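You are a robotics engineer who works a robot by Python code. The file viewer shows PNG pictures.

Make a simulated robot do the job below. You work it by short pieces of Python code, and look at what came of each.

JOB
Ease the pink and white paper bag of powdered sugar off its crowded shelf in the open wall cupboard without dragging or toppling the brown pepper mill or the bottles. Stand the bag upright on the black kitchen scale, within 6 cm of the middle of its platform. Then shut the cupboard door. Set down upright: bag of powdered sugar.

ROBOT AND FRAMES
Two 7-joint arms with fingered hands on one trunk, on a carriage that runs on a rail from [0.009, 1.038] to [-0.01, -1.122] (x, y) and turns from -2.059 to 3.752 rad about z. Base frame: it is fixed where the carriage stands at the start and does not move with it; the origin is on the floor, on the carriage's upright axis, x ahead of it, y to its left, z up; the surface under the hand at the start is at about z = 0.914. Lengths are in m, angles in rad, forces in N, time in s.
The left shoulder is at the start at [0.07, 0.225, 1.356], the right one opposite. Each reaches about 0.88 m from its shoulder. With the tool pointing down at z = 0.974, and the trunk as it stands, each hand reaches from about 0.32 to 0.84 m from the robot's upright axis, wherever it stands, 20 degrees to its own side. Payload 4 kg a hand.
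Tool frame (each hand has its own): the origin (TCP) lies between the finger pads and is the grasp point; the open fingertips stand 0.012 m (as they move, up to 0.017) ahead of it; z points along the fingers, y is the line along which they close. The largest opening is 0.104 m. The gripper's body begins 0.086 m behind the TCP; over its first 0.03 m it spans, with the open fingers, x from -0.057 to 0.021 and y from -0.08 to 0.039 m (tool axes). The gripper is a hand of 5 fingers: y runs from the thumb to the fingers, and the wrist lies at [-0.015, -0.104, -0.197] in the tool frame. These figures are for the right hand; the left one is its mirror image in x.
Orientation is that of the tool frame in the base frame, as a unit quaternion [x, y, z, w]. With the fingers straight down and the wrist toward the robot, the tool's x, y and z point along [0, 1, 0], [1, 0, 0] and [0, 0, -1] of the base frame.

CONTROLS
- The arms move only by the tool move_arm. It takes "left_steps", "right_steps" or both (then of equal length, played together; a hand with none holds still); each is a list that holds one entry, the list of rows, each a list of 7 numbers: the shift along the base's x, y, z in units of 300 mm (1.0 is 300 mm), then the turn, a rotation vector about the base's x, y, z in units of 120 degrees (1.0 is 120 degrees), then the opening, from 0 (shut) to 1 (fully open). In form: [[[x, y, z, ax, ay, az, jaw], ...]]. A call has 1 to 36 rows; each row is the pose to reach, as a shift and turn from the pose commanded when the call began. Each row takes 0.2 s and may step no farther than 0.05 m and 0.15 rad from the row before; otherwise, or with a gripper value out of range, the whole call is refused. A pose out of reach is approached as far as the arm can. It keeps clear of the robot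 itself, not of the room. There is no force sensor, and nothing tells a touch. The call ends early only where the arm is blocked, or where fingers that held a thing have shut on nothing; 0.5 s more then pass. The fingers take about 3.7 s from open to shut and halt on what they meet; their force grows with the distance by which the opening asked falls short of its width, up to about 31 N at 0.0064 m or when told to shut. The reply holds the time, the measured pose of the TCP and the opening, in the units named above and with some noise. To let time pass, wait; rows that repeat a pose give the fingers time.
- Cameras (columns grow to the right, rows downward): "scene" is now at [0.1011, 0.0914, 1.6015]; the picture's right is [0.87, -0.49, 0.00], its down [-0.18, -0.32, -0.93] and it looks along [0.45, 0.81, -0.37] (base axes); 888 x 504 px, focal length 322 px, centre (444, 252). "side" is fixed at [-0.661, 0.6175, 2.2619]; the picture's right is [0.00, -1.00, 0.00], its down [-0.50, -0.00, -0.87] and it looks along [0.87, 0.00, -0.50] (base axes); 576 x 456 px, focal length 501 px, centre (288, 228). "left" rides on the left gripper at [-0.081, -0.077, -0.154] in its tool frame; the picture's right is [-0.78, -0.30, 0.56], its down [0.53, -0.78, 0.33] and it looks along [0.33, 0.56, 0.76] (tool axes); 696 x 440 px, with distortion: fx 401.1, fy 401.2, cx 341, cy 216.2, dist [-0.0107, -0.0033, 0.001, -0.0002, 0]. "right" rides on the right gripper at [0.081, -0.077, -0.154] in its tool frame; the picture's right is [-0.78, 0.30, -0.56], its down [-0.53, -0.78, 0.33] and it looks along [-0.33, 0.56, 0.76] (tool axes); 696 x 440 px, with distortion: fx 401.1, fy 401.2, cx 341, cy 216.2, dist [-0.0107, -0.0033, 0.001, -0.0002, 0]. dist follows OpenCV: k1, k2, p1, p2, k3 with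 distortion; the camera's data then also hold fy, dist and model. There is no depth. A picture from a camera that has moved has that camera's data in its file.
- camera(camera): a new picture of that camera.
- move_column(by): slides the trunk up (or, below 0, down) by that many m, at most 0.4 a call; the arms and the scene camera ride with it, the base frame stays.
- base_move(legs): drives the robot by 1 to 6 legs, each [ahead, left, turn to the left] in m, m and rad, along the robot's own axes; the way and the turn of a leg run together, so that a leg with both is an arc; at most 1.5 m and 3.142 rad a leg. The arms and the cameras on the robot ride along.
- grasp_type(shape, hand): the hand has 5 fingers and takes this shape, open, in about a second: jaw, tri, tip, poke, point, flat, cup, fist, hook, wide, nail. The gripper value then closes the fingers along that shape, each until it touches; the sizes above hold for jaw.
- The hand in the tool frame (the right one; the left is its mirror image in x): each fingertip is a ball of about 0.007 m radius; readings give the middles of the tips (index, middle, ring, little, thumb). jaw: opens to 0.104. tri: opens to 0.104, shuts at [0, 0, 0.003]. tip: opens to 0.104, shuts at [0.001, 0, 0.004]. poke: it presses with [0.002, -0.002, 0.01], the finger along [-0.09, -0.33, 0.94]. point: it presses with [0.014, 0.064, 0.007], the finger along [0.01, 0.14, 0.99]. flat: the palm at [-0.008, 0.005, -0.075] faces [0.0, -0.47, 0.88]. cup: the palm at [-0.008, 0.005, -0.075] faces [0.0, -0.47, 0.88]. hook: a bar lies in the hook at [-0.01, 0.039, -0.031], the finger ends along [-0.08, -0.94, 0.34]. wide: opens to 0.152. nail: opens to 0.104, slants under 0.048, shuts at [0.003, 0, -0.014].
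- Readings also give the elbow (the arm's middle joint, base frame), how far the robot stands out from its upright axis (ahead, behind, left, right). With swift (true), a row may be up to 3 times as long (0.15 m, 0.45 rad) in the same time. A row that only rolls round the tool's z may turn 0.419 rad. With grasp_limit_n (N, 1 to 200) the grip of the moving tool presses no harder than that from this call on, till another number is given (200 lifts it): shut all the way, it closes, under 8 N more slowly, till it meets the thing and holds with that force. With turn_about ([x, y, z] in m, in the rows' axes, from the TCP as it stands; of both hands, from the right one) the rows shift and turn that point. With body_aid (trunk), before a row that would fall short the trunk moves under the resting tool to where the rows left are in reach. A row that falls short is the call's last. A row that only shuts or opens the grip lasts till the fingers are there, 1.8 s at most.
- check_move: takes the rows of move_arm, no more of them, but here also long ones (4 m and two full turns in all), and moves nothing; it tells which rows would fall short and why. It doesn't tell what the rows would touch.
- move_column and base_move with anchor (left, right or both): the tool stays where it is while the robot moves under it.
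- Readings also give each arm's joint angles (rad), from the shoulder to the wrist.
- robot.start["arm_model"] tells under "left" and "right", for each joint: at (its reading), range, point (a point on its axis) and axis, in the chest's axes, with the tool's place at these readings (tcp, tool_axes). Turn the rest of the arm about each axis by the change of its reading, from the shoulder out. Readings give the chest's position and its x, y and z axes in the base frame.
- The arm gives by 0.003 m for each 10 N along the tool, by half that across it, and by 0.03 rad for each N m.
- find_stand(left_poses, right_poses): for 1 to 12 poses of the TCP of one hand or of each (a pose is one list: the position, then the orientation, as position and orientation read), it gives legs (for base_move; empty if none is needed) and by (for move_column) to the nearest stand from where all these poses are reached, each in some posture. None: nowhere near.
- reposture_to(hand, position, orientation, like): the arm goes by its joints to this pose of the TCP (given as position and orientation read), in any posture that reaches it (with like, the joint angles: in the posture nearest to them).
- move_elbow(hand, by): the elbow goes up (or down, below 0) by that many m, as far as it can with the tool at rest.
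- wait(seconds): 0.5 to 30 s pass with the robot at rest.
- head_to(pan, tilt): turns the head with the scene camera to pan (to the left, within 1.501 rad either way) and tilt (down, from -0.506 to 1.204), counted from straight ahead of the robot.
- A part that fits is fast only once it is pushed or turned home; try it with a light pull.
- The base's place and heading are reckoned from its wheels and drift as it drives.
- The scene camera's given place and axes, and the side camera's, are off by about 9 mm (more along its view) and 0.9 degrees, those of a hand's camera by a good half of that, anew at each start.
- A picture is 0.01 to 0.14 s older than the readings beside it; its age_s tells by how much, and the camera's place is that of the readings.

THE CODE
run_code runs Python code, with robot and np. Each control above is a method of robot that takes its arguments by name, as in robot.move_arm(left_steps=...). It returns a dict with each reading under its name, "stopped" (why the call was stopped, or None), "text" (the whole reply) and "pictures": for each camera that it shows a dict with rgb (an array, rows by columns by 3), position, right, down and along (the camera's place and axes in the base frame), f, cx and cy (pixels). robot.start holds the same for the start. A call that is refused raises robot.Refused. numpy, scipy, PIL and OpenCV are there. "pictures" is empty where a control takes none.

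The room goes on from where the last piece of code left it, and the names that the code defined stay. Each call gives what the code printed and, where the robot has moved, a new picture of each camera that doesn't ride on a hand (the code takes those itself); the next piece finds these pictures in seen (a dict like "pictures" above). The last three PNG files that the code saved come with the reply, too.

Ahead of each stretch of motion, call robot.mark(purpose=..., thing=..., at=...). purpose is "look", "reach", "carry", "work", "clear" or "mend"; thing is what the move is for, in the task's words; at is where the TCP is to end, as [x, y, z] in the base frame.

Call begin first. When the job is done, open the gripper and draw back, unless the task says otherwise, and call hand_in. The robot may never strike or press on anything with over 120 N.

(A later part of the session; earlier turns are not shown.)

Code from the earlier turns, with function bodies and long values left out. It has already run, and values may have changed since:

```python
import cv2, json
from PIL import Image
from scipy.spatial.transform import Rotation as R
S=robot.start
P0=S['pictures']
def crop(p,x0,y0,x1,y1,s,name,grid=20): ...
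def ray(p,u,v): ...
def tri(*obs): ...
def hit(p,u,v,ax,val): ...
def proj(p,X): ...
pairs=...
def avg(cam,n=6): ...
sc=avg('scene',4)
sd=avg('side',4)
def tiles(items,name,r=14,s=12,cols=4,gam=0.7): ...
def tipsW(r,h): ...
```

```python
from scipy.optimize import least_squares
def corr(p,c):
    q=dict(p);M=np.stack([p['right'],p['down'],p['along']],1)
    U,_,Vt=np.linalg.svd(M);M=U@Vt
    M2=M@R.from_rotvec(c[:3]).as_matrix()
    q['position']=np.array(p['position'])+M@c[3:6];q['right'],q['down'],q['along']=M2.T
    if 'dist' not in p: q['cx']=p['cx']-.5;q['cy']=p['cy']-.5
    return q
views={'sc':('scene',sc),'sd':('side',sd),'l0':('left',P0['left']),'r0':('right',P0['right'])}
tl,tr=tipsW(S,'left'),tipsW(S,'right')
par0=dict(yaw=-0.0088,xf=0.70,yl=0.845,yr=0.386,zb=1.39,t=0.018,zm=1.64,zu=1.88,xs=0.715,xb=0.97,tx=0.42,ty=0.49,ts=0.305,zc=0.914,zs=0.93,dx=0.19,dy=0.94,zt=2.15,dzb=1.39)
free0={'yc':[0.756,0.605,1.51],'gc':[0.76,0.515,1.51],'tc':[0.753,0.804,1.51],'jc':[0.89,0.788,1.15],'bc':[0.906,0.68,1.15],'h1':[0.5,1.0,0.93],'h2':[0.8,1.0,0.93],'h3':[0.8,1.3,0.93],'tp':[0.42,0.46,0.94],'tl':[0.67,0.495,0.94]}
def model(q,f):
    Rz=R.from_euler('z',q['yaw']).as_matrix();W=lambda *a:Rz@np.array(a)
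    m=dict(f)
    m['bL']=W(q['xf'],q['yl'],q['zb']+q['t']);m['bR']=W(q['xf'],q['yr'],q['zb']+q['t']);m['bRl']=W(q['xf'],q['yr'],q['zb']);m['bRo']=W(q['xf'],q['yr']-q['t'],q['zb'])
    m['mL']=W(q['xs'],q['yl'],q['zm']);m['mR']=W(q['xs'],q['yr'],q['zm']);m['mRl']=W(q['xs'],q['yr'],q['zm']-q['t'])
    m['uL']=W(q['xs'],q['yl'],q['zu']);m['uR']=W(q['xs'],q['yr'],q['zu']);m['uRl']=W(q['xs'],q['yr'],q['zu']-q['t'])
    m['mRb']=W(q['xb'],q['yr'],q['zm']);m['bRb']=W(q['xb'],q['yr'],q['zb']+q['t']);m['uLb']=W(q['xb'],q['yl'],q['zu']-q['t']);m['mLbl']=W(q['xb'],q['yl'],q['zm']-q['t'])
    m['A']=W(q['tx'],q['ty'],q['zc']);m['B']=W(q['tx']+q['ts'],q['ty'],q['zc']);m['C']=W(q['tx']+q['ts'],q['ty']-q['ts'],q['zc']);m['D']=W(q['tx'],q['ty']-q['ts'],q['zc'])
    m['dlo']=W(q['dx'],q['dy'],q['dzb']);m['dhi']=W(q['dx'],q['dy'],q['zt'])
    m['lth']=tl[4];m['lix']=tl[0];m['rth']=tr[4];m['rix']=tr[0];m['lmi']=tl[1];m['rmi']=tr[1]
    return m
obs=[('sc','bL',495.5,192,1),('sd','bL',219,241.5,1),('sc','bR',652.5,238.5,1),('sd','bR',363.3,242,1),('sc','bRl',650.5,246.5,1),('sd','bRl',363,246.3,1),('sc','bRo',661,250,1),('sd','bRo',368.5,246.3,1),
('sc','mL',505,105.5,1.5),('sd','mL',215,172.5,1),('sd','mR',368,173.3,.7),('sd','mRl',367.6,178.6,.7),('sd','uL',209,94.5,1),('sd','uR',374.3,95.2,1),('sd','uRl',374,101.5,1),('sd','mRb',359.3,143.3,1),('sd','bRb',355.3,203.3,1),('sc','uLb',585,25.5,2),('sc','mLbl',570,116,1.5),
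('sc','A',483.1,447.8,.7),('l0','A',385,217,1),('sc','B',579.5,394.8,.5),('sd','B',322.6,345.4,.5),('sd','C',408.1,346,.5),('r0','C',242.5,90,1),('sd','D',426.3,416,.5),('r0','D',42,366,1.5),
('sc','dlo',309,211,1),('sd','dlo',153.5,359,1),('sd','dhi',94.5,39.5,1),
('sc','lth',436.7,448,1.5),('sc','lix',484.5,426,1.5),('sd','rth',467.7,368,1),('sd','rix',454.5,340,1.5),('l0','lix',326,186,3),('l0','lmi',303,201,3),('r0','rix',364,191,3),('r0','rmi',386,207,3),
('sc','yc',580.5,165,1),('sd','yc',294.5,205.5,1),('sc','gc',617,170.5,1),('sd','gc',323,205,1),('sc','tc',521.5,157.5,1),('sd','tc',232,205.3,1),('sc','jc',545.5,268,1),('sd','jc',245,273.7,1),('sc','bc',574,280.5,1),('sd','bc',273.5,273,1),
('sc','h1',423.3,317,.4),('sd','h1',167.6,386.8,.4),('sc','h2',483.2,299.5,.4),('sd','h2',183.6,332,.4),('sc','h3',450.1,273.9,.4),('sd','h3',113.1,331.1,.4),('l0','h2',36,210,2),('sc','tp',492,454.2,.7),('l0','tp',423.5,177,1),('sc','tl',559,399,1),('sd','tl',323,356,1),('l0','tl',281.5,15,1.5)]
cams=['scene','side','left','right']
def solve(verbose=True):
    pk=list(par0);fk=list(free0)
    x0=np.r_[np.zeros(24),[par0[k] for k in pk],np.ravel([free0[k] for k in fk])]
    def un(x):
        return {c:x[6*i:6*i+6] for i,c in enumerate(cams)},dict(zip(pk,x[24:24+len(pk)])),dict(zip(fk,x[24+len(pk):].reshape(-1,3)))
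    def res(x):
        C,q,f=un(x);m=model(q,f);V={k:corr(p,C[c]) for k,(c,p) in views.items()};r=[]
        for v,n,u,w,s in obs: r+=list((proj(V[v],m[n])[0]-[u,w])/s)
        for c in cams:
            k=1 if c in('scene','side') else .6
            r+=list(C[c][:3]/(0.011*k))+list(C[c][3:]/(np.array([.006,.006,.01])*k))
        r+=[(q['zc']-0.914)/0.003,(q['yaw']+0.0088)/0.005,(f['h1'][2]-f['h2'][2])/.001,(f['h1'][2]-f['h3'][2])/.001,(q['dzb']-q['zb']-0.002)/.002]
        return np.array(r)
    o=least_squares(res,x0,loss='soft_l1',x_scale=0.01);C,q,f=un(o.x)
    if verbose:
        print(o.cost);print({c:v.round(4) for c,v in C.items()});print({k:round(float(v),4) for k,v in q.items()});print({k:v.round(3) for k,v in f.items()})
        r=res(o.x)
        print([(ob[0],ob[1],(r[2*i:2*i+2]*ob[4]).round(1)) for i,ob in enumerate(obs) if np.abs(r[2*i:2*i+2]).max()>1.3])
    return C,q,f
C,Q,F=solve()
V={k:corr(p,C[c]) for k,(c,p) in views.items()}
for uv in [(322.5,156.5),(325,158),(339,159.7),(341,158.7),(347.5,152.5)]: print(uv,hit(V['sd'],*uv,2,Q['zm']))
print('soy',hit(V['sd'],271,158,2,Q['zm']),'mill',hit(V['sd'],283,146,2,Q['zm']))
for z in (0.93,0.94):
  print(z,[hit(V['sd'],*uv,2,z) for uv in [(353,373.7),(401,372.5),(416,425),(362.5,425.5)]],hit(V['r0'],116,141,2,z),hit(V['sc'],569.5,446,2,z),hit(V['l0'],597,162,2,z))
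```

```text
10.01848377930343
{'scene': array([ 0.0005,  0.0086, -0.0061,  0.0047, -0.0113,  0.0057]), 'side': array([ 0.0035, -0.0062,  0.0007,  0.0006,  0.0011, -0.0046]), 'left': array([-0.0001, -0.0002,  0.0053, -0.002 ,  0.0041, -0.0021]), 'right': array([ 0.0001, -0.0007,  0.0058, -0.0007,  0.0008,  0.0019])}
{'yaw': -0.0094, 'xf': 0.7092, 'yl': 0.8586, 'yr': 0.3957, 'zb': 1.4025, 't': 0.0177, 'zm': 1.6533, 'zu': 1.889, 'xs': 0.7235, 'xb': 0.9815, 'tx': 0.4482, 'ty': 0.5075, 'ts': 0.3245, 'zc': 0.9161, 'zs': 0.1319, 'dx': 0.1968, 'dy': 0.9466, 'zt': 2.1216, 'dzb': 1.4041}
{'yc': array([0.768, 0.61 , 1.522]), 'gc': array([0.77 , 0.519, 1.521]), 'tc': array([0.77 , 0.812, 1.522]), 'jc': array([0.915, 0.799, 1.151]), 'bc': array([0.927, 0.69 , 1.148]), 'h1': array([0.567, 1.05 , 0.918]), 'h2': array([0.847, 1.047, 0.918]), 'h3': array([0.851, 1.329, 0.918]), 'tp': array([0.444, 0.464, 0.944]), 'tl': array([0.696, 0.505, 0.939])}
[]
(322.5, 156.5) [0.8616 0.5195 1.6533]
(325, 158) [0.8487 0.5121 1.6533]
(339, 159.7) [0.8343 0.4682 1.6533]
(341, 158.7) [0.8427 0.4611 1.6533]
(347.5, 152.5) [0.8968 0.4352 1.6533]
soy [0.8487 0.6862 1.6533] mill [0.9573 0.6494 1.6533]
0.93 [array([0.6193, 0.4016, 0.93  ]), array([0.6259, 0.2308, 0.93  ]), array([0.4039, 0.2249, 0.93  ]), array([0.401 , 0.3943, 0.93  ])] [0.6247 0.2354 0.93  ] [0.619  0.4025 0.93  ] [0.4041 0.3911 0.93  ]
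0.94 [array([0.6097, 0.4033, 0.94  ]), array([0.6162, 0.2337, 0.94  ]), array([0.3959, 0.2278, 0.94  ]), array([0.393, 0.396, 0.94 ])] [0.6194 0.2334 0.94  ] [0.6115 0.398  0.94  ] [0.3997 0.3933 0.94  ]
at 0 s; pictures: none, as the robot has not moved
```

```python
AM=S['arm_model']
def fk(q,h='left'):
    m=AM[h];Rm=np.eye(3);t=np.zeros(3);pts=[];axs=[]
    for i in range(7):
        p=np.array(m['point'][i]);a=np.array(m['axis'][i]);a=a/np.linalg.norm(a)
        pts.append(Rm@p+t);axs.append(Rm@a)
        Ri=R.from_rotvec(a*(q[i]-m['at'][i])).as_matrix()
        t=t+Rm@(p-Ri@p);Rm=Rm@Ri
    return Rm@np.array(m['tcp'])+t,Rm@np.array(m['tool_axes']).T,np.array(pts),np.array(axs)
def ik(p,Rt,q0,h='left',it=60,null=0.05):
    q=np.array(q0,float);rg=np.array(AM[h]['range'])
    for k in range(it):
        t,Rm,pts,axs=fk(q,h)
        e=np.r_[p-t,0.3*R.from_matrix(Rt@Rm.T).as_rotvec()]
        if np.linalg.norm(e)<1e-4 and k>2: break
        J=np.vstack([np.cross(axs,t-pts).T,0.3*axs.T])
        Ji=J.T@np.linalg.inv(J@J.T+1e-4*np.eye(6))
        dq=Ji@e
        if k<3:
            u=(q-rg.mean(1))/(np.diff(rg)[:,0]/2)
            g=-u**5; g[:3]+=-1.0*np.cross(axs[:3],pts[3]-pts[:3])[:,2]
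            dq+=null*(np.eye(7)-Ji@J)@g
        dq*=min(1,0.3/np.abs(dq).max()); q=np.clip(q+dq,rg[:,0],rg[:,1])
    return q,np.linalg.norm(e)
def Rz(a): return R.from_euler('z',a).as_matrix()
def side_R(yaw,pitch=0,roll=0):
    # left hand, index on top; pitch>0 = fingers up (deg)
    B=np.array([[0,0,-1],[0,1,0],[1,0,0]],float).T
    return R.from_euler('ZYX',[yaw,-pitch,roll],degrees=True).as_matrix()@B
def interp(p0,R0,p1,R1,n):
    rv=R.from_matrix(R1@R0.T).as_rotvec()
    return [(np.array(p0)+(np.array(p1)-p0)*s,R.from_rotvec(rv*s).as_matrix()@R0) for s in np.linspace(0,1,n+1)[1:]]
def sim(path,q,stand,h='left',every=4):
    yb,hd,zc=stand;o=np.array([0.0088*yb,yb,zc]);B=Rz(hd)
    for i,(p,Rt) in enumerate(path):
        q,e=ik(B.T@(p-o),B.T@Rt,q,h)
        if i%every==every-1 or i==len(path)-1 or e>2e-3:
            pts=fk(q,h)[2]@B.T+o
            print(i,p.round(3),'q',q.round(2),'e',round(e,4),'elb',pts[3].round(2),'wr',pts[5].round(2))
    return q
np.set_printoptions(suppress=True,linewidth=200)
qL=np.array(S['left_joint angles']);pL=np.array(S['left_position']);RL=R.from_quat(S['left_orientation']).as_matrix()
G=np.array([0.875,0.474,1.735]);RG=side_R(-24);PRE=G-0.2*RG[:,2]
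for stand,yp in [((0.3,-0.4,1.44),-45),((0.45,-0.6,1.44),-60)]:
    print(stand, 'right hand',(Rz(stand[1])@S['right_position']+[0,stand[0],stand[2]-1.356]).round(3))
    p0=Rz(stand[1])@pL+[0,stand[0],stand[2]-1.356];R0=Rz(stand[1])@RL
    M=np.array([0.58,0.56,1.6])
    q=sim(interp(p0,R0,M,RG,16)+interp(M,RG,PRE,RG,4)+interp(PRE,RG,G,RG,4),qL,stand)
    O=np.array([0.6,0.53,1.745]);PL=np.array([0.512,0.313,1.015]);RP=side_R(yp)
    q=sim(interp(G,RG,O,RG,8)+interp(O,RG,PL,RP,20),q,stand)
```

```text
(0.3, -0.4, 1.44) right hand [0.506 0.176 1.215]
3 [0.568 0.605 1.199] q [-0.25  0.52  0.91  2.12  1.04 -1.37  0.08] e 0.0 elb [0.17 0.67 1.16] wr [0.43 0.69 1.35]
7 [0.572 0.59  1.332] q [-0.06  0.5   1.04  2.31  1.   -1.43  0.6 ] e 0.0 elb [0.22 0.65 1.15] wr [0.39 0.68 1.42]
11 [0.576 0.575 1.466] q [ 0.21  0.61  0.93  2.47  0.71 -1.54  1.26] e 0.0 elb [0.3  0.65 1.18] wr [0.36 0.62 1.49]
15 [0.58 0.56 1.6 ] q [ 0.69  0.9   0.41  2.47  0.3  -1.83  1.97] e 0.0 elb [0.39 0.67 1.29] wr [0.36 0.54 1.58]
19 [0.692 0.555 1.735] q [ 1.37  0.92 -0.17  1.87  0.25 -1.65  1.92] e 0.0 elb [0.45 0.65 1.42] wr [0.47 0.54 1.72]
23 [0.875 0.474 1.735] q [ 1.56  0.59 -0.38  1.18 -0.04 -1.18  1.97] e 0.0 elb [0.49 0.54 1.45] wr [0.65 0.46 1.72]
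3 [0.738 0.502 1.74 ] q [ 1.42  0.72 -0.23  1.73  0.06 -1.59  1.9 ] e 0.0 elb [0.48 0.58 1.42] wr [0.51 0.49 1.72]
7 [0.6   0.53  1.745] q [ 1.48  0.79 -0.11  2.09  0.17 -1.99  1.82] e 0.0 elb [0.47 0.61 1.44] wr [0.38 0.51 1.73]
11 [0.582 0.487 1.599] q [ 0.89  0.75  0.12  2.49  0.14 -1.93  1.97] e 0.0 elb [0.43 0.62 1.3 ] wr [0.36 0.49 1.58]
12 [0.578 0.476 1.562] q [ 0.72  0.71  0.16  2.51  0.09 -1.87  1.99] e 0.0247 elb [0.41 0.62 1.26] wr [0.37 0.48 1.55]
13 [0.574 0.465 1.526] q [ 0.54  0.66  0.18  2.51  0.02 -1.78  2.01] e 0.0576 elb [0.38 0.61 1.22] wr [0.39 0.48 1.51]
14 [0.569 0.454 1.49 ] q [ 0.35  0.59  0.19  2.51 -0.07 -1.65  2.03] e 0.085 elb [0.34 0.61 1.18] wr [0.4  0.47 1.47]
15 [0.565 0.443 1.453] q [ 0.17  0.51  0.18  2.51 -0.17 -1.5   2.05] e 0.1021 elb [0.28 0.61 1.15] wr [0.4  0.47 1.42]
16 [0.56  0.432 1.416] q [-0.    0.43  0.15  2.51 -0.28 -1.34  2.08] e 0.1043 elb [0.23 0.61 1.13] wr [0.39 0.46 1.37]
17 [0.556 0.422 1.38 ] q [-0.14  0.35  0.11  2.51 -0.39 -1.16  2.12] e 0.0897 elb [0.18 0.6  1.12] wr [0.37 0.45 1.33]
18 [0.552 0.411 1.344] q [-0.25  0.28  0.06  2.51 -0.5  -1.    2.17] e 0.061 elb [0.14 0.59 1.12] wr [0.35 0.44 1.3 ]
19 [0.547 0.4   1.307] q [-0.33  0.2   0.03  2.51 -0.6  -0.84  2.23] e 0.0219 elb [0.1  0.58 1.12] wr [0.33 0.43 1.28]
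23 [0.53  0.356 1.161] q [-0.49 -0.23  0.12  2.18 -1.06 -0.14  2.48] e 0.0 elb [-0.    0.46  1.14] wr [0.31 0.41 1.15]
25 [0.521 0.335 1.088] q [-0.45 -0.4   0.26  1.94 -0.68  0.2   2.  ] e 0.0055 elb [-0.    0.41  1.15] wr [0.31 0.4  1.07]
27 [0.512 0.313 1.015] q [-0.39 -0.4   0.3   1.66 -0.45  0.4   1.75] e 0.0001 elb [0.01 0.4  1.14] wr [0.3  0.38 1.  ]
(0.45, -0.6, 1.44) right hand [0.471 0.228 1.215]
3 [0.608 0.628 1.199] q [-0.27  0.46  0.91  2.2   0.97 -1.34  0.11] e 0.0 elb [0.23 0.77 1.15] wr [0.48 0.74 1.34]
7 [0.598 0.606 1.332] q [-0.06  0.39  1.01  2.47  0.83 -1.43  0.66] e 0.0 elb [0.26 0.72 1.13] wr [0.42 0.71 1.41]
8 [0.596 0.6   1.366] q [ 0.01  0.4   0.99  2.51  0.75 -1.48  0.82] e 0.0064 elb [0.28 0.71 1.13] wr [0.41 0.7  1.43]
9 [0.594 0.594 1.399] q [ 0.09  0.42  0.94  2.51  0.65 -1.53  0.99] e 0.0337 elb [0.31 0.7  1.14] wr [0.41 0.69 1.44]
10 [0.591 0.588 1.433] q [ 0.18  0.46  0.87  2.51  0.53 -1.6   1.16] e 0.0577 elb [0.34 0.7  1.15] wr [0.42 0.68 1.46]
11 [0.589 0.583 1.466] q [ 0.28  0.52  0.76  2.51  0.38 -1.7   1.33] e 0.0751 elb [0.37 0.69 1.17] wr [0.42 0.66 1.48]
12 [0.587 0.577 1.5  ] q [ 0.42  0.59  0.61  2.51  0.23 -1.81  1.49] e 0.0813 elb [0.41 0.69 1.19] wr [0.42 0.63 1.51]
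13 [0.585 0.571 1.533] q [ 0.59  0.66  0.41  2.51  0.08 -1.94  1.63] e 0.0732 elb [0.44 0.68 1.23] wr [0.41 0.6  1.54]
14 [0.582 0.566 1.567] q [ 0.83  0.59  0.22  2.51 -0.16 -2.01  1.59] e 0.0418 elb [0.48 0.63 1.26] wr [0.39 0.57 1.57]
15 [0.58 0.56 1.6 ] q [ 1.04  0.31  0.14  2.51 -0.55 -2.01  1.36] e 0.0209 elb [0.49 0.52 1.29] wr [0.37 0.54 1.59]
19 [0.692 0.555 1.735] q [ 1.4   0.29  0.15  1.96 -0.52 -1.72  1.37] e 0.0 elb [0.51 0.5  1.41] wr [0.47 0.54 1.72]
23 [0.875 0.474 1.735] q [ 1.49  0.26  0.1   1.25 -0.61 -1.19  1.72] e 0.0 elb [0.51 0.48 1.43] wr [0.65 0.46 1.72]
3 [0.738 0.502 1.74 ] q [ 1.41  0.2   0.11  1.78 -0.61 -1.57  1.48] e 0.0 elb [0.5  0.47 1.41] wr [0.51 0.49 1.72]
7 [0.6   0.53  1.745] q [ 1.51  0.13  0.05  2.13 -0.75 -1.92  1.21] e 0.0 elb [0.49 0.44 1.44] wr [0.38 0.51 1.73]
11 [0.582 0.487 1.599] q [ 1.03 -0.05  0.09  2.51 -0.71 -1.81  1.23] e 0.0 elb [0.43 0.41 1.28] wr [0.36 0.5  1.58]
12 [0.578 0.476 1.562] q [ 0.88 -0.08  0.08  2.51 -0.68 -1.74  1.28] e 0.0314 elb [0.4  0.42 1.24] wr [0.37 0.48 1.55]
13 [0.574 0.465 1.526] q [ 0.69 -0.1   0.07  2.51 -0.65 -1.65  1.36] e 0.0601 elb [0.36 0.44 1.19] wr [0.38 0.47 1.51]
14 [0.569 0.454 1.49 ] q [ 0.49 -0.11  0.04  2.51 -0.62 -1.52  1.46] e 0.082 elb [0.31 0.46 1.15] wr [0.39 0.46 1.46]
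15 [0.565 0.443 1.453] q [ 0.29 -0.11  0.01  2.51 -0.61 -1.38  1.57] e 0.0927 elb [0.26 0.5  1.12] wr [0.38 0.45 1.42]
16 [0.56  0.432 1.416] q [ 0.11 -0.1  -0.02  2.51 -0.61 -1.22  1.69] e 0.0887 elb [0.22 0.54 1.11] wr [0.37 0.45 1.37]
17 [0.556 0.422 1.38 ] q [-0.04 -0.09 -0.04  2.51 -0.64 -1.07  1.81] e 0.0695 elb [0.18 0.57 1.1 ] wr [0.36 0.46 1.34]
18 [0.552 0.411 1.344] q [-0.17 -0.09 -0.06  2.51 -0.68 -0.92  1.92] e 0.0378 elb [0.14 0.59 1.1 ] wr [0.35 0.46 1.31]
19 [0.547 0.4   1.307] q [-0.27 -0.09 -0.07  2.51 -0.74 -0.77  2.03] e 0.0 elb [0.11 0.61 1.11] wr [0.33 0.47 1.29]
23 [0.53  0.356 1.161] q [-0.43 -0.34  0.07  2.13 -1.11 -0.11  2.4 ] e 0.0001 elb [0.03 0.57 1.14] wr [0.33 0.45 1.15]
24 [0.525 0.346 1.124] q [-0.41 -0.4   0.17  2.01 -0.87  0.08  2.11] e 0.0157 elb [0.03 0.55 1.14] wr [0.33 0.46 1.11]
25 [0.521 0.335 1.088] q [-0.39 -0.4   0.19  1.88 -0.54  0.17  1.8 ] e 0.0093 elb [0.03 0.55 1.14] wr [0.33 0.45 1.07]
27 [0.512 0.313 1.015] q [-0.32 -0.38  0.23  1.6  -0.41  0.37  1.67] e 0.0 elb [0.05 0.54 1.13] wr [0.32 0.43 1.  ]
at 0 s; pictures: none, as the robot has not moved
```

```python
print('hinge edge low',tri((V['sc'],489,198.5),(V['sd'],218.3,249)), hit(V['sc'],489,198.5,2,Q['dzb']),hit(V['sc'],495.5,198,2,Q['zb']))
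print('free inner',hit(V['sd'],153.5,359,2,Q['dzb']),'free outer',hit(V['sd'],147.3,359,2,Q['dzb']),hit(V['sd'],85,39.5,2,Q['zt']),hit(V['sd'],94.5,39.5,2,Q['zt']),'top hinge end',hit(V['sd'],199.5,7,2,Q['zt']))
print('knob',hit(V['sd'],135,312.5,0,0.245))
def ik(p,Rt,q0,h='left',it=60,null=0.05):
    q=np.array(q0,float);rg=np.array(AM[h]['range']);sg=1 if h=='left' else -1
    for k in range(it):
        t,Rm,pts,axs=fk(q,h)
        e=np.r_[p-t,0.3*R.from_matrix(Rt@Rm.T).as_rotvec()]
        if np.linalg.norm(e)<1e-4 and k>2: break
        J=np.vstack([np.cross(axs,t-pts).T,0.3*axs.T])
        Ji=J.T@np.linalg.inv(J@J.T+1e-4*np.eye(6))
        dq=Ji@e
        if k<3:
            u=(q-rg.mean(1))/(np.diff(rg)[:,0]/2)
            g=-u**5; g[:3]+=np.cross(axs[:3],pts[3]-pts[:3])@np.array([0,0.7*sg,-1])
            dq+=null*(np.eye(7)-Ji@J)@g
        dq*=min(1,0.3/np.abs(dq).max()); q=np.clip(q+dq,rg[:,0],rg[:,1])
    return q,np.linalg.norm(e)
H=np.array([0.70,0.865,0])
def flatR(a,tilt,lean=0):
    # palm faces azimuth a (deg), fingers up, tipped forward by tilt
    f=np.array([0,.88,.47]);f/=np.linalg.norm(f);pn=np.array([0,-f[2],f[1]])
    T=np.stack([pn,np.cross(f,pn),f],1)
    return R.from_euler('ZXY',[a,lean,tilt],degrees=True).as_matrix()@T.T
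stand=(0.35,-0.2,1.44)
p0=Rz(stand[1])@pL+[0,stand[0],stand[2]-1.356];R0=Rz(stand[1])@RL
M=np.array([0.63,0.58,1.6])
q=sim(interp(p0,R0,M,RG,16)+interp(M,RG,PRE,RG,4)+interp(PRE,RG,G,RG,4),qL,stand)
O=np.array([0.61,0.47,1.745]);PL=np.array([0.512,0.313,1.015]);RP=side_R(-40);O2=np.array([0.6,0.40,1.35])
print('carry');q=sim(interp(G,RG,O,RG,8)+interp(O,RG,O2,RG,12)+interp(O2,RG,PL,RP,12),q,stand)
B1=PL-0.09*RP[:,2]+[0,0,0.02]
tip=np.array([0.01,0.106,-0.02])
def doorpose(th,off=0,dz=0):
    a=np.radians(th);d=np.array([-np.sin(a),-np.cos(a),0]);n=np.array([-np.cos(a),np.sin(a),0])
    Rt=flatR(-th*0.8-10,30-th*0.2)
    return H+0.38*d+(0.018+off)*n+[0,0,1.445+dz]-Rt@tip,Rt
D0=doorpose(100,0.03,-0.08)
print('door');q=sim(interp(PL,RP,B1,RP,4)+interp(B1,RP,*D0,16)+[doorpose(t) for t in np.linspace(100,0,20)],q,stand)
print('right');q=np.array(S['right_joint angles'])
for s in np.linspace(0,1,5): q=sim([(np.array(S['right_position'])+[0,0,0.084],R.from_quat(S['right_orientation']).as_matrix())],q,(0.35*s,-0.2*s,1.44),'right')
```

```text
hinge edge low (array([0.6962, 0.8549, 1.4027]), [0.0003, 0.0003]) [0.693  0.8504 1.4041] [0.7194 0.8532 1.4025]
free inner [0.2062 0.9452 1.4041] free outer [0.2061 0.9599 1.4041] [0.206  0.9605 2.1216] [0.2058 0.9446 2.1216] top hinge end [0.6668 0.8452 2.1216]
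knob [0.245  0.9829 1.5126]
3 [0.525 0.727 1.199] q [-0.18  0.58  0.77  2.1   1.   -1.36  0.17] e 0.0 elb [0.12 0.76 1.16] wr [0.38 0.8  1.35]
7 [0.56  0.678 1.332] q [ 0.06  0.57  0.73  2.26  0.88 -1.4   0.74] e 0.0 elb [0.19 0.74 1.16] wr [0.37 0.75 1.43]
11 [0.595 0.629 1.466] q [ 0.44  0.59  0.43  2.36  0.5  -1.49  1.37] e 0.0 elb [0.29 0.72 1.2 ] wr [0.38 0.67 1.5 ]
15 [0.63 0.58 1.6 ] q [ 0.94  0.46 -0.02  2.24 -0.06 -1.67  1.84] e 0.0 elb [0.4  0.65 1.28] wr [0.41 0.56 1.58]
19 [0.692 0.555 1.735] q [ 1.41  0.38 -0.18  1.76 -0.08 -1.63  1.8 ] e 0.0 elb [0.45 0.61 1.41] wr [0.47 0.54 1.72]
23 [0.875 0.474 1.735] q [ 1.64  0.17 -0.33  0.89 -0.26 -1.05  2.03] e 0.0 elb [0.45 0.54 1.48] wr [0.65 0.46 1.72]
carry
3 [0.742 0.472 1.74 ] q [ 1.48  0.22 -0.31  1.53 -0.22 -1.51  1.92] e 0.0 elb [0.46 0.56 1.43] wr [0.52 0.46 1.72]
7 [0.61  0.47  1.745] q [ 1.49  0.21 -0.31  1.93 -0.24 -1.92  1.82] e 0.0 elb [0.46 0.55 1.43] wr [0.39 0.45 1.73]
11 [0.607 0.447 1.613] q [ 1.11  0.22 -0.38  2.2  -0.39 -1.86  1.92] e 0.0 elb [0.43 0.56 1.31] wr [0.38 0.43 1.6 ]
15 [0.603 0.423 1.482] q [ 0.7   0.23 -0.49  2.31 -0.61 -1.65  2.1 ] e 0.0 elb [0.35 0.58 1.2 ] wr [0.38 0.41 1.47]
19 [0.6  0.4  1.35] q [ 0.34  0.24 -0.59  2.22 -0.87 -1.39  2.39] e 0.0 elb [0.26 0.6  1.13] wr [0.38 0.38 1.33]
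23 [0.571 0.371 1.238] q [ 0.09  0.27 -0.67  2.1  -1.08 -1.16  2.69] e 0.0 elb [0.18 0.62 1.11] wr [0.35 0.38 1.22]
27 [0.541 0.342 1.127] q [-0.12  0.16 -0.6   1.85 -1.43 -0.87  3.  ] e 0.0068 elb [0.1 0.6 1.1] wr [0.32 0.37 1.11]
28 [0.534 0.335 1.099] q [-0.16  0.11 -0.56  1.77 -1.57 -0.79  3.  ] e 0.0407 elb [0.08 0.59 1.1 ] wr [0.31 0.37 1.08]
29 [0.527 0.328 1.071] q [-0.11  0.18 -0.67  1.68 -1.57 -0.88  3.  ] e 0.0768 elb [0.1  0.61 1.1 ] wr [0.31 0.37 1.06]
30 [0.519 0.32  1.043] q [-0.05  0.24 -0.79  1.59 -1.57 -0.96  3.  ] e 0.11 elb [0.13 0.62 1.11] wr [0.3  0.36 1.03]
31 [0.512 0.313 1.015] q [ 0.    0.26 -0.89  1.49 -1.57 -1.03  3.  ] e 0.1416 elb [0.14 0.63 1.11] wr [0.29 0.36 1.  ]
door
0 [0.495 0.327 1.02 ] q [-0.04  0.31 -0.9   1.56 -1.57 -1.05  3.  ] e 0.1387 elb [0.13 0.64 1.11] wr [0.28 0.38 1.  ]
1 [0.478 0.342 1.025] q [-0.09  0.36 -0.91  1.63 -1.57 -1.08  3.  ] e 0.1374 elb [0.12 0.66 1.12] wr [0.26 0.39 1.01]
2 [0.46  0.356 1.03 ] q [-0.12  0.41 -0.92  1.69 -1.57 -1.11  3.  ] e 0.1375 elb [0.11 0.68 1.12] wr [0.24 0.41 1.01]
3 [0.443 0.371 1.035] q [-0.16  0.46 -0.95  1.75 -1.57 -1.14  3.  ] e 0.1389 elb [0.11 0.7  1.13] wr [0.22 0.42 1.02]
4 [0.436 0.406 1.05 ] q [-0.07  0.63 -1.11  1.78 -1.58 -1.29  3.  ] e 0.1645 elb [0.14 0.74 1.16] wr [0.22 0.46 1.02]
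5 [0.428 0.44  1.064] q [ 0.05  0.78 -1.3   1.8  -1.58 -1.45  3.  ] e 0.1877 elb [0.18 0.77 1.19] wr [0.22 0.51 1.01]
6 [0.421 0.475 1.079] q [ 0.2   0.9  -1.53  1.8  -1.59 -1.61  3.  ] e 0.208 elb [0.21 0.8  1.22] wr [0.22 0.55 1.01]
7 [0.413 0.51  1.094] q [ 0.38  0.98 -1.79  1.78 -1.6  -1.77  3.  ] e 0.2252 elb [0.24 0.81 1.25] wr [0.22 0.59 1.01]
8 [0.406 0.544 1.109] q [ 0.59  1.02 -2.07  1.76 -1.6  -1.94  3.  ] e 0.2396 elb [0.27 0.81 1.27] wr [0.23 0.64 1.01]
9 [0.398 0.579 1.123] q [ 0.72  1.05 -2.27  1.69 -1.65 -2.01  3.  ] e 0.2559 elb [0.28 0.82 1.3 ] wr [0.23 0.69 1.01]
10 [0.391 0.614 1.138] q [ 0.77  1.1  -2.33  1.6  -1.73 -2.01  3.  ] e 0.2773 elb [0.28 0.83 1.31] wr [0.25 0.73 1.  ]
11 [0.384 0.649 1.153] q [ 0.79  1.15 -2.37  1.49 -1.82 -2.01  3.  ] e 0.3038 elb [0.27 0.83 1.32] wr [0.26 0.79 1.01]
12 [0.376 0.683 1.167] q [ 0.79  1.18 -2.36  1.35 -1.89 -2.01  3.  ] e 0.3375 elb [0.27 0.84 1.33] wr [0.28 0.84 1.01]
13 [0.369 0.718 1.182] q [ 0.74  1.21 -2.29  1.16 -1.95 -2.01  3.  ] e 0.3827 elb [0.26 0.85 1.33] wr [0.3  0.9  1.02]
14 [0.361 0.753 1.197] q [ 0.62  1.23 -2.13  0.89 -1.99 -2.01  3.  ] e 0.4505 elb [0.24 0.85 1.33] wr [0.32 0.98 1.04]
15 [0.354 0.787 1.212] q [ 0.42  1.2  -1.83  0.4  -1.97 -2.01  3.  ] e 0.5824 elb [0.23 0.85 1.31] wr [0.33 1.08 1.11]
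16 [0.346 0.822 1.226] q [ 0.39  1.24 -2.23  0.19 -1.65 -2.01  3.  ] e 0.6115 elb [0.21 0.86 1.32] wr [0.3  1.14 1.19]
17 [0.339 0.857 1.241] q [ 0.55  1.35 -2.57  0.26 -1.42 -2.01  3.  ] e 0.6726 elb [0.21 0.87 1.36] wr [0.28 1.17 1.25]
18 [0.332 0.892 1.256] q [ 0.54  1.42 -2.57  0.24 -1.33 -2.01  3.  ] e 0.6854 elb [0.2  0.88 1.38] wr [0.26 1.18 1.29]
19 [0.324 0.926 1.27 ] q [ 0.61  1.47 -2.57  0.2  -1.39 -2.01  3.  ] e 0.6806 elb [0.2  0.88 1.39] wr [0.26 1.19 1.33]
20 [0.319 0.897 1.35 ] q [ 1.84  1.55 -2.57  0.12 -2.53 -2.01  3.  ] e 0.7123 elb [0.2  0.89 1.43] wr [0.29 1.19 1.42]
21 [0.316 0.864 1.35 ] q [ 1.44  1.53 -2.57  0.14 -2.16 -2.01  3.  ] e 0.6929 elb [0.21 0.88 1.42] wr [0.29 1.19 1.4 ]
22 [0.317 0.83  1.349] q [ 1.11  1.51 -2.41  0.18 -1.98 -2.01  3.  ] e 0.6724 elb [0.21 0.88 1.41] wr [0.3  1.19 1.37]
23 [0.321 0.797 1.348] q [ 0.48  1.71 -1.58  1.25 -2.35 -2.01  3.  ] e 0.3572 elb [0.17 0.89 1.46] wr [0.33 1.02 1.22]
24 [0.327 0.764 1.347] q [-0.2   1.77 -1.1   1.47 -2.32 -2.01  3.  ] e 0.2722 elb [0.2  0.88 1.49] wr [0.31 0.97 1.2 ]
25 [0.336 0.732 1.346] q [-0.38  1.84 -0.98  1.66 -2.28 -2.01  3.  ] e 0.2041 elb [0.22 0.87 1.5 ] wr [0.3  0.92 1.2 ]
26 [0.349 0.7   1.345] q [-0.38  1.87 -0.96  1.82 -2.24 -2.01  3.  ] e 0.1431 elb [0.22 0.87 1.51] wr [0.29 0.87 1.2 ]
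27 [0.363 0.67  1.345] q [-0.43  1.88 -0.89  1.95 -2.18 -2.01  3.  ] e 0.0902 elb [0.23 0.87 1.52] wr [0.29 0.83 1.2 ]
28 [0.381 0.641 1.344] q [-0.52  1.9  -0.77  2.04 -2.11 -2.01  3.  ] e 0.0436 elb [0.24 0.86 1.52] wr [0.3  0.8  1.21]
29 [0.401 0.614 1.343] q [-0.65  1.92 -0.6   2.11 -2.03 -2.01  3.  ] e 0.0026 elb [0.26 0.86 1.51] wr [0.3  0.77 1.21]
31 [0.448 0.566 1.342] q [-0.62  1.72 -0.37  2.18 -1.93 -1.64  2.91] e 0.0 elb [0.22 0.88 1.46] wr [0.33 0.7  1.22]
35 [0.564 0.497 1.34 ] q [-0.07  0.98 -0.36  2.13 -1.87 -0.78  2.58] e 0.0 elb [0.18 0.83 1.24] wr [0.4  0.6  1.23]
39 [0.696 0.472 1.338] q [ 0.3   0.58 -0.41  1.83 -1.63 -0.58  2.07] e 0.0 elb [0.25 0.71 1.17] wr [0.5  0.52 1.24]
right
0 [0.514 0.083 1.215] q [ 1.47  0.14 -1.55  1.77 -2.31  1.62 -1.54] e 0.0 elb [ 0.41 -0.25  1.41] wr [0.41 0.07 1.41]
0 [0.514 0.083 1.215] q [ 1.48  0.34 -1.56  1.93 -2.31  1.56 -1.6 ] e 0.0 elb [ 0.38 -0.25  1.41] wr [0.41 0.07 1.41]
0 [0.514 0.083 1.215] q [ 1.48  0.54 -1.55  2.03 -2.3   1.47 -1.72] e 0.0 elb [ 0.33 -0.24  1.41] wr [0.41 0.07 1.41]
0 [0.514 0.083 1.215] q [ 1.47  0.73 -1.54  2.06 -2.26  1.34 -1.89] e 0.0 elb [ 0.27 -0.22  1.41] wr [0.41 0.07 1.41]
0 [0.514 0.083 1.215] q [ 1.47  0.89 -1.53  2.02 -2.19  1.19 -2.11] e 0.0 elb [ 0.2  -0.18  1.42] wr [0.41 0.07 1.41]
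at 0 s; pictures: none, as the robot has not moved
```

```python
U=np.radians(120)
def rows_from(path,p0,R0,jaw=1.0):
    out=[]
    for i,pr in enumerate(path):
        j=pr[2] if len(pr)>2 else jaw
        out.append([*((pr[0]-p0)/0.3).tolist(),*(R.from_matrix(pr[1]@R0.T).as_rotvec()/U).tolist(),float(j)])
    return out
def chk(path,stand):
    yb,hd,zc=stand;o=np.array([0.0088*yb,yb,zc-1.3566]);B=Rz(hd)
    loc=[(B.T@(p-o),B.T@Rt) for p,Rt in path]
    r=robot.check_move(left_steps=[rows_from(loc,pL,RL)])
    return r
for stand in [(0.1,-0.3,1.44),(0.15,-0.2,1.44),(0.35,-0.2,1.44)]:
  for yp in (-35,-55):
    RP=side_R(yp)
    path=[(np.array([0.63,0.58,1.6]),RG),(PRE,RG),(G,RG),(np.array([0.61,0.52,1.745]),RG),(np.array([0.58,0.50,1.42]),RP),(np.array([0.54,0.40,1.18]),RP),(PL,RP)]
    r=chk(path,stand);print(stand,yp,r['text'])
print(r.keys())
```

```text
(0.1, -0.3, 1.44) -35 every row is in reach
left fingertips at the last pose, as now bent (base frame): [[0.445, 0.409, 0.938], [0.447, 0.409, 0.921], [0.443, 0.412, 0.904], [0.424, 0.414, 0.889], [0.409, 0.298, 0.932]]
(0.1, -0.3, 1.44) -55 every row is in reach
left fingertips at the last pose, as now bent (base frame): [[0.463, 0.398, 0.938], [0.464, 0.399, 0.921], [0.462, 0.402, 0.904], [0.445, 0.411, 0.889], [0.39, 0.307, 0.932]]
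(0.15, -0.2, 1.44) -35 every row is in reach
left fingertips at the last pose, as now bent (base frame): [[0.493, 0.313, 0.938], [0.495, 0.314, 0.921], [0.492, 0.316, 0.904], [0.473, 0.321, 0.889], [0.446, 0.206, 0.932]]
(0.15, -0.2, 1.44) -55 every row is in reach
left fingertips at the last pose, as now bent (base frame): [[0.51, 0.301, 0.938], [0.511, 0.301, 0.921], [0.509, 0.305, 0.904], [0.493, 0.316, 0.889], [0.428, 0.217, 0.932]]
(0.35, -0.2, 1.44) -35 left hand would fall short: row 7 (row 7: joint 7 at its end (1 is at the shoulder); short by 0.128 m and 0.0 rad; another posture of the arm reaches the last pose; with body_aid the robot looks for a place from which the rows are in reach)
left fingertips at the last pose, as now bent (base frame): [[0.531, 0.117, 0.938], [0.533, 0.117, 0.921], [0.53, 0.12, 0.904], [0.511, 0.125, 0.889], [0.484, 0.01, 0.932]]
(0.35, -0.2, 1.44) -55 every row is in reach
left fingertips at the last pose, as now bent (base frame): [[0.548, 0.105, 0.938], [0.549, 0.105, 0.921], [0.547, 0.108, 0.904], [0.531, 0.119, 0.889], [0.466, 0.021, 0.932]]
dict_keys(['stopped', 'text', 'every row is in reach', 'left fingertips at the last pose, as now bent (base frame)', 'pictures'])
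at 0 s; pictures: scene, side
```

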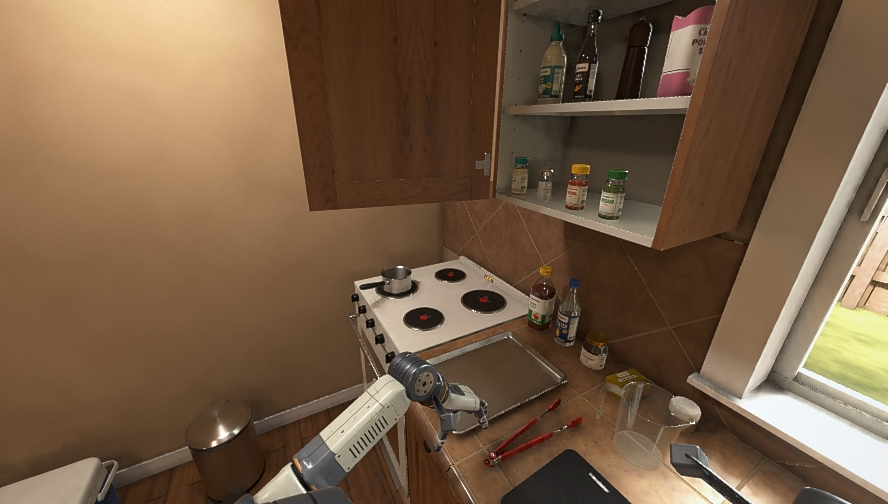

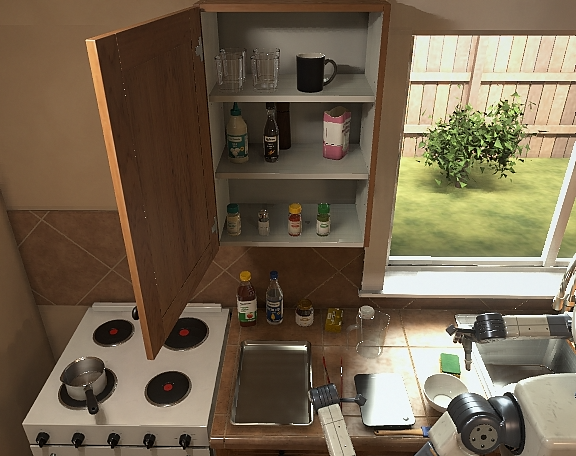

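```python
H=np.array([0.699,0.869,0]);YAW=-0.0094
fT=np.array([0,.88,.47]);fT/=np.linalg.norm(fT);pT=np.array([0,-fT[2],fT[1]]);TT=np.stack([pT,np.cross(fT,pT),fT],1)
def dn(th):
    a=np.radians(th)-YAW
    return np.array([-np.sin(a),-np.cos(a),0]),np.array([-np.cos(a),np.sin(a),0])
def doorpose(th,off=0,dz=0,r=0.39):
    d,n=dn(th);t=np.radians(45-0.33*th)
    Rt=R.from_rotvec(np.cross([0,0,1],-n)*t).as_matrix()@Rz(np.radians(-55-0.45*th))@TT.T
    return H+r*d+(0.007+off)*n+[0,0,1.44+dz]-Rt@tip,Rt
for stand in [(0.2,-0.2,1.44),(0.25,-0.2,1.44),(0.3,-0.2,1.44),(0.3,-0.3,1.44),(0.35,-0.2,1.44)]:
  for yp in (-45,-60):
    RP=side_R(yp);B1=PL-0.09*RP[:,2]+[0,0,0.02]
    path=[(np.array([0.63,0.58,1.6]),RG),(PRE,RG),(G,RG),(np.array([0.61,0.52,1.745]),RG),(np.array([0.62,0.42,1.42]),side_R(-35)),(np.array([0.56,0.36,1.2]),RP),(PL,RP),(B1,RP),(np.array([0.46,0.5,1.15]),side_R(yp-15,25)),doorpose(100,0.025,-0.07)]+[doorpose(t) for t in np.linspace(100,0,11)]
    r=chk(path,stand);print(stand,yp,r['text'].split('\n')[0])
def dense(path,p0,R0,step=0.04,ang=0.12):
    out=[]
    for p,Rt in path:
        n=int(np.ceil(max(np.linalg.norm(p-p0)/step,R.from_matrix(Rt@R0.T).magnitude()/ang,1e-6)))
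        out+=interp(p0,R0,p,Rt,n);p0,R0=p,Rt
    return out
stand=(0.3,-0.2,1.44)
q=sim(dense(path,Rz(stand[1])@pL+[0,stand[0],0.084],Rz(stand[1])@RL),qL,stand)
```

```text
(0.2, -0.2, 1.44) -45 left hand would fall short: row 10, 11, 12, 13, 14 (row 10: joint 6 at its end (1 is at the shoulder); short by 0.202 m and 0.75 rad; another posture of the arm reaches the last pose; with body_aid the robot looks for a place from which the rows are in reach)
(0.2, -0.2, 1.44) -60 left hand would fall short: row 10, 11, 12, 13, 14 (row 10: joint 6 at its end (1 is at the shoulder); short by 0.222 m and 0.82 rad; another posture of the arm reaches the last pose; with body_aid the robot looks for a place from which the rows are in reach)
(0.25, -0.2, 1.44) -45 left hand would fall short: row 10, 11, 12, 13 (row 10: joint 6 at its end (1 is at the shoulder); short by 0.167 m and 0.628 rad; another posture of the arm reaches the last pose; with body_aid the robot looks for a place from which the rows are in reach)
(0.25, -0.2, 1.44) -60 left hand would fall short: row 10, 11, 12, 13 (row 10: joint 6 at its end (1 is at the shoulder); short by 0.177 m and 0.663 rad; another posture of the arm reaches the last pose; with body_aid the robot looks for a place from which the rows are in reach)
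(0.3, -0.2, 1.44) -45 left hand would fall short: row 7, 8, 9, 10, 11, 12, 13, 14, 15, 16, 17, 18, 19, 20 (row 7: the arm would meet the robot's body; short by 0.114 m and 0.0 rad; another posture of the arm reaches the last pose; with body_aid the robot looks for a place from which the rows are in reach)
(0.3, -0.2, 1.44) -60 left hand would fall short: row 10, 11, 12 (row 10: joint 6 at its end (1 is at the shoulder); short by 0.147 m and 0.541 rad; another posture of the arm reaches the last pose; with body_aid the robot looks for a place from which the rows are in reach)
(0.3, -0.3, 1.44) -45 left hand would fall short: row 7, 8, 9, 10, 11, 12, 13, 14, 15, 16, 17, 18, 19 (row 7: the arm would meet the robot's body; short by 0.123 m and 0.0 rad; another posture of the arm reaches the last pose; with body_aid the robot looks for a place from which the rows are in reach)
(0.3, -0.3, 1.44) -60 left hand would fall short: row 10, 11, 12, 13 (row 10: joint 6 at its end (1 is at the shoulder); short by 0.159 m and 0.576 rad; another posture of the arm reaches the last pose; with body_aid the robot looks for a place from which the rows are in reach)
(0.35, -0.2, 1.44) -45 left hand would fall short: row 7, 8, 9, 10, 11, 12, 13, 14, 15, 16, 17, 18, 19, 20 (row 7: joint 7 at its end (1 is at the shoulder); short by 0.108 m and 0.0 rad; another posture of the arm reaches the last pose; with body_aid the robot looks for a place from which the rows are in reach)
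(0.35, -0.2, 1.44) -60 left hand would fall short: row 10, 11, 12 (row 10: joint 6 at its end (1 is at the shoulder); short by 0.115 m and 0.419 rad; another posture of the arm reaches the last pose; with body_aid the robot looks for a place from which the rows are in reach)
3 [0.523 0.691 1.191] q [-0.2   0.59  0.78  2.06  1.03 -1.35  0.11] e 0.0 elb [0.12 0.71 1.17] wr [0.38 0.76 1.35]
7 [0.556 0.657 1.317] q [ 0.01  0.59  0.8   2.19  0.97 -1.38  0.62] e 0.0 elb [0.17 0.7  1.17] wr [0.37 0.73 1.42]
11 [0.589 0.623 1.443] q [ 0.31  0.63  0.61  2.29  0.69 -1.41  1.21] e 0.0 elb [0.25 0.69 1.19] wr [0.37 0.67 1.49]
15 [0.622 0.589 1.569] q [ 0.76  0.62  0.21  2.26  0.23 -1.56  1.75] e 0.0 elb [0.35 0.66 1.25] wr [0.4  0.59 1.56]
19 [0.677 0.562 1.701] q [ 1.28  0.54 -0.1   1.89  0.07 -1.61  1.82] e 0.0 elb [0.43 0.62 1.38] wr [0.45 0.55 1.69]
23 [0.784 0.515 1.735] q [ 1.47  0.4  -0.26  1.42 -0.05 -1.34  1.88] e 0.0 elb [0.45 0.57 1.43] wr [0.56 0.5  1.72]
27 [0.837 0.481 1.736] q [ 1.55  0.31 -0.32  1.16 -0.12 -1.18  1.94] e 0.0 elb [0.45 0.54 1.45] wr [0.61 0.47 1.72]
31 [0.686 0.507 1.742] q [ 1.44  0.43 -0.23  1.76 -0.03 -1.65  1.85] e 0.0 elb [0.45 0.58 1.42] wr [0.46 0.49 1.73]
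35 [0.612 0.498 1.673] q [ 1.23  0.48 -0.16  2.15  0.02 -1.83  1.88] e 0.0 elb [0.43 0.6  1.36] wr [0.39 0.49 1.66]
39 [0.617 0.453 1.528] q [ 0.74  0.45 -0.17  2.36 -0.1  -1.58  2.02] e 0.0 elb [0.36 0.61 1.23] wr [0.39 0.47 1.51]
43 [0.61  0.41  1.383] q [ 0.25  0.43 -0.21  2.36 -0.28 -1.11  2.18] e 0.0 elb [0.24 0.62 1.14] wr [0.39 0.45 1.37]
47 [0.57  0.37  1.237] q [-0.14  0.44 -0.2   2.19 -0.33 -0.45  2.26] e 0.0 elb [0.12 0.65 1.13] wr [0.37 0.47 1.22]
51 [0.531 0.332 1.089] q [-0.3   0.13 -0.14  1.83 -0.48  0.07  2.13] e 0.0 elb [0.04 0.56 1.11] wr [0.34 0.45 1.07]
55 [0.482 0.365 1.028] q [-0.43  0.08 -0.04  1.71 -0.42  0.32  2.03] e 0.0 elb [0.   0.56 1.12] wr [0.29 0.48 1.01]
59 [0.463 0.456 1.104] q [-0.52  0.39  0.03  1.78 -0.16  0.59  2.25] e 0.0 elb [0.01 0.66 1.16] wr [0.3  0.59 1.04]
63 [0.436 0.565 1.169] q [-0.55  0.55  0.19  1.63  0.03  1.07  2.3 ] e 0.0 elb [0.02 0.71 1.18] wr [0.31 0.7  1.05]
67 [0.388 0.696 1.207] q [-0.48  0.64  0.38  1.29  0.12  1.63  2.24] e 0.0 elb [0.05 0.73 1.19] wr [0.32 0.84 1.05]
70 [0.352 0.795 1.236] q [-0.27  0.72  0.56  0.91  0.12  2.01  2.34] e 0.0131 elb [0.11 0.74 1.19] wr [0.33 0.94 1.07]
71 [0.339 0.827 1.245] q [-0.09  0.74  0.73  0.68  0.02  2.01  2.48] e 0.0768 elb [0.16 0.74 1.2 ] wr [0.33 0.98 1.07]
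72 [0.327 0.86  1.255] q [0.15 0.91 0.59 0.17 0.14 2.01 2.56] e 0.1651 elb [0.22 0.77 1.24] wr [0.32 1.01 1.07]
73 [0.315 0.893 1.264] q [-0.02  0.92  0.51  0.33  0.52  1.99  2.6 ] e 0.2301 elb [0.18 0.77 1.24] wr [0.31 1.03 1.09]
74 [0.303 0.926 1.274] q [-0.05  0.97  0.33  0.33  0.85  1.98  2.64] e 0.2373 elb [0.18 0.78 1.25] wr [0.31 1.03 1.1 ]
75 [0.301 0.913 1.309] q [-0.02  1.03  0.27  0.33  0.87  2.01  2.61] e 0.2292 elb [0.19 0.79 1.27] wr [0.32 1.05 1.13]
76 [0.299 0.901 1.344] q [0.19 1.06 0.57 0.19 0.45 2.01 2.68] e 0.2069 elb [0.22 0.79 1.29] wr [0.34 1.06 1.16]
77 [0.296 0.869 1.343] q [-0.02  0.8   1.08  0.81  0.04  2.01  2.62] e 0.0719 elb [0.17 0.76 1.22] wr [0.33 1.03 1.19]
78 [0.293 0.838 1.341] q [-0.11  0.7   1.11  1.04  0.    2.01  2.54] e 0.033 elb [0.14 0.74 1.19] wr [0.32 1.01 1.19]
79 [0.295 0.806 1.341] q [-0.18  0.62  1.11  1.21 -0.04  2.01  2.46] e 0.0013 elb [0.12 0.72 1.18] wr [0.31 0.98 1.2 ]
83 [0.323 0.681 1.339] q [-0.32  0.38  1.04  1.72 -0.26  1.68  2.24] e 0.0 elb [0.06 0.66 1.14] wr [0.3  0.87 1.21]
87 [0.39  0.569 1.34 ] q [-0.35  0.26  0.83  2.04 -0.52  1.25  2.13] e 0.0 elb [0.04 0.63 1.13] wr [0.32 0.75 1.23]
91 [0.49  0.481 1.346] q [-0.25  0.28  0.49  2.17 -0.82  0.72  2.13] e 0.0 elb [0.08 0.62 1.12] wr [0.37 0.64 1.25]
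95 [0.616 0.427 1.356] q [ 0.04  0.4   0.09  2.03 -1.02  0.14  2.22] e 0.0 elb [0.17 0.63 1.13] wr [0.45 0.55 1.27]
96 [0.65  0.419 1.359] q [ 0.14  0.43 -0.01  1.96 -1.02  0.02  2.22] e 0.0 elb [0.2  0.63 1.14] wr [0.48 0.53 1.27]
at 0 s; pictures: scene, side
```

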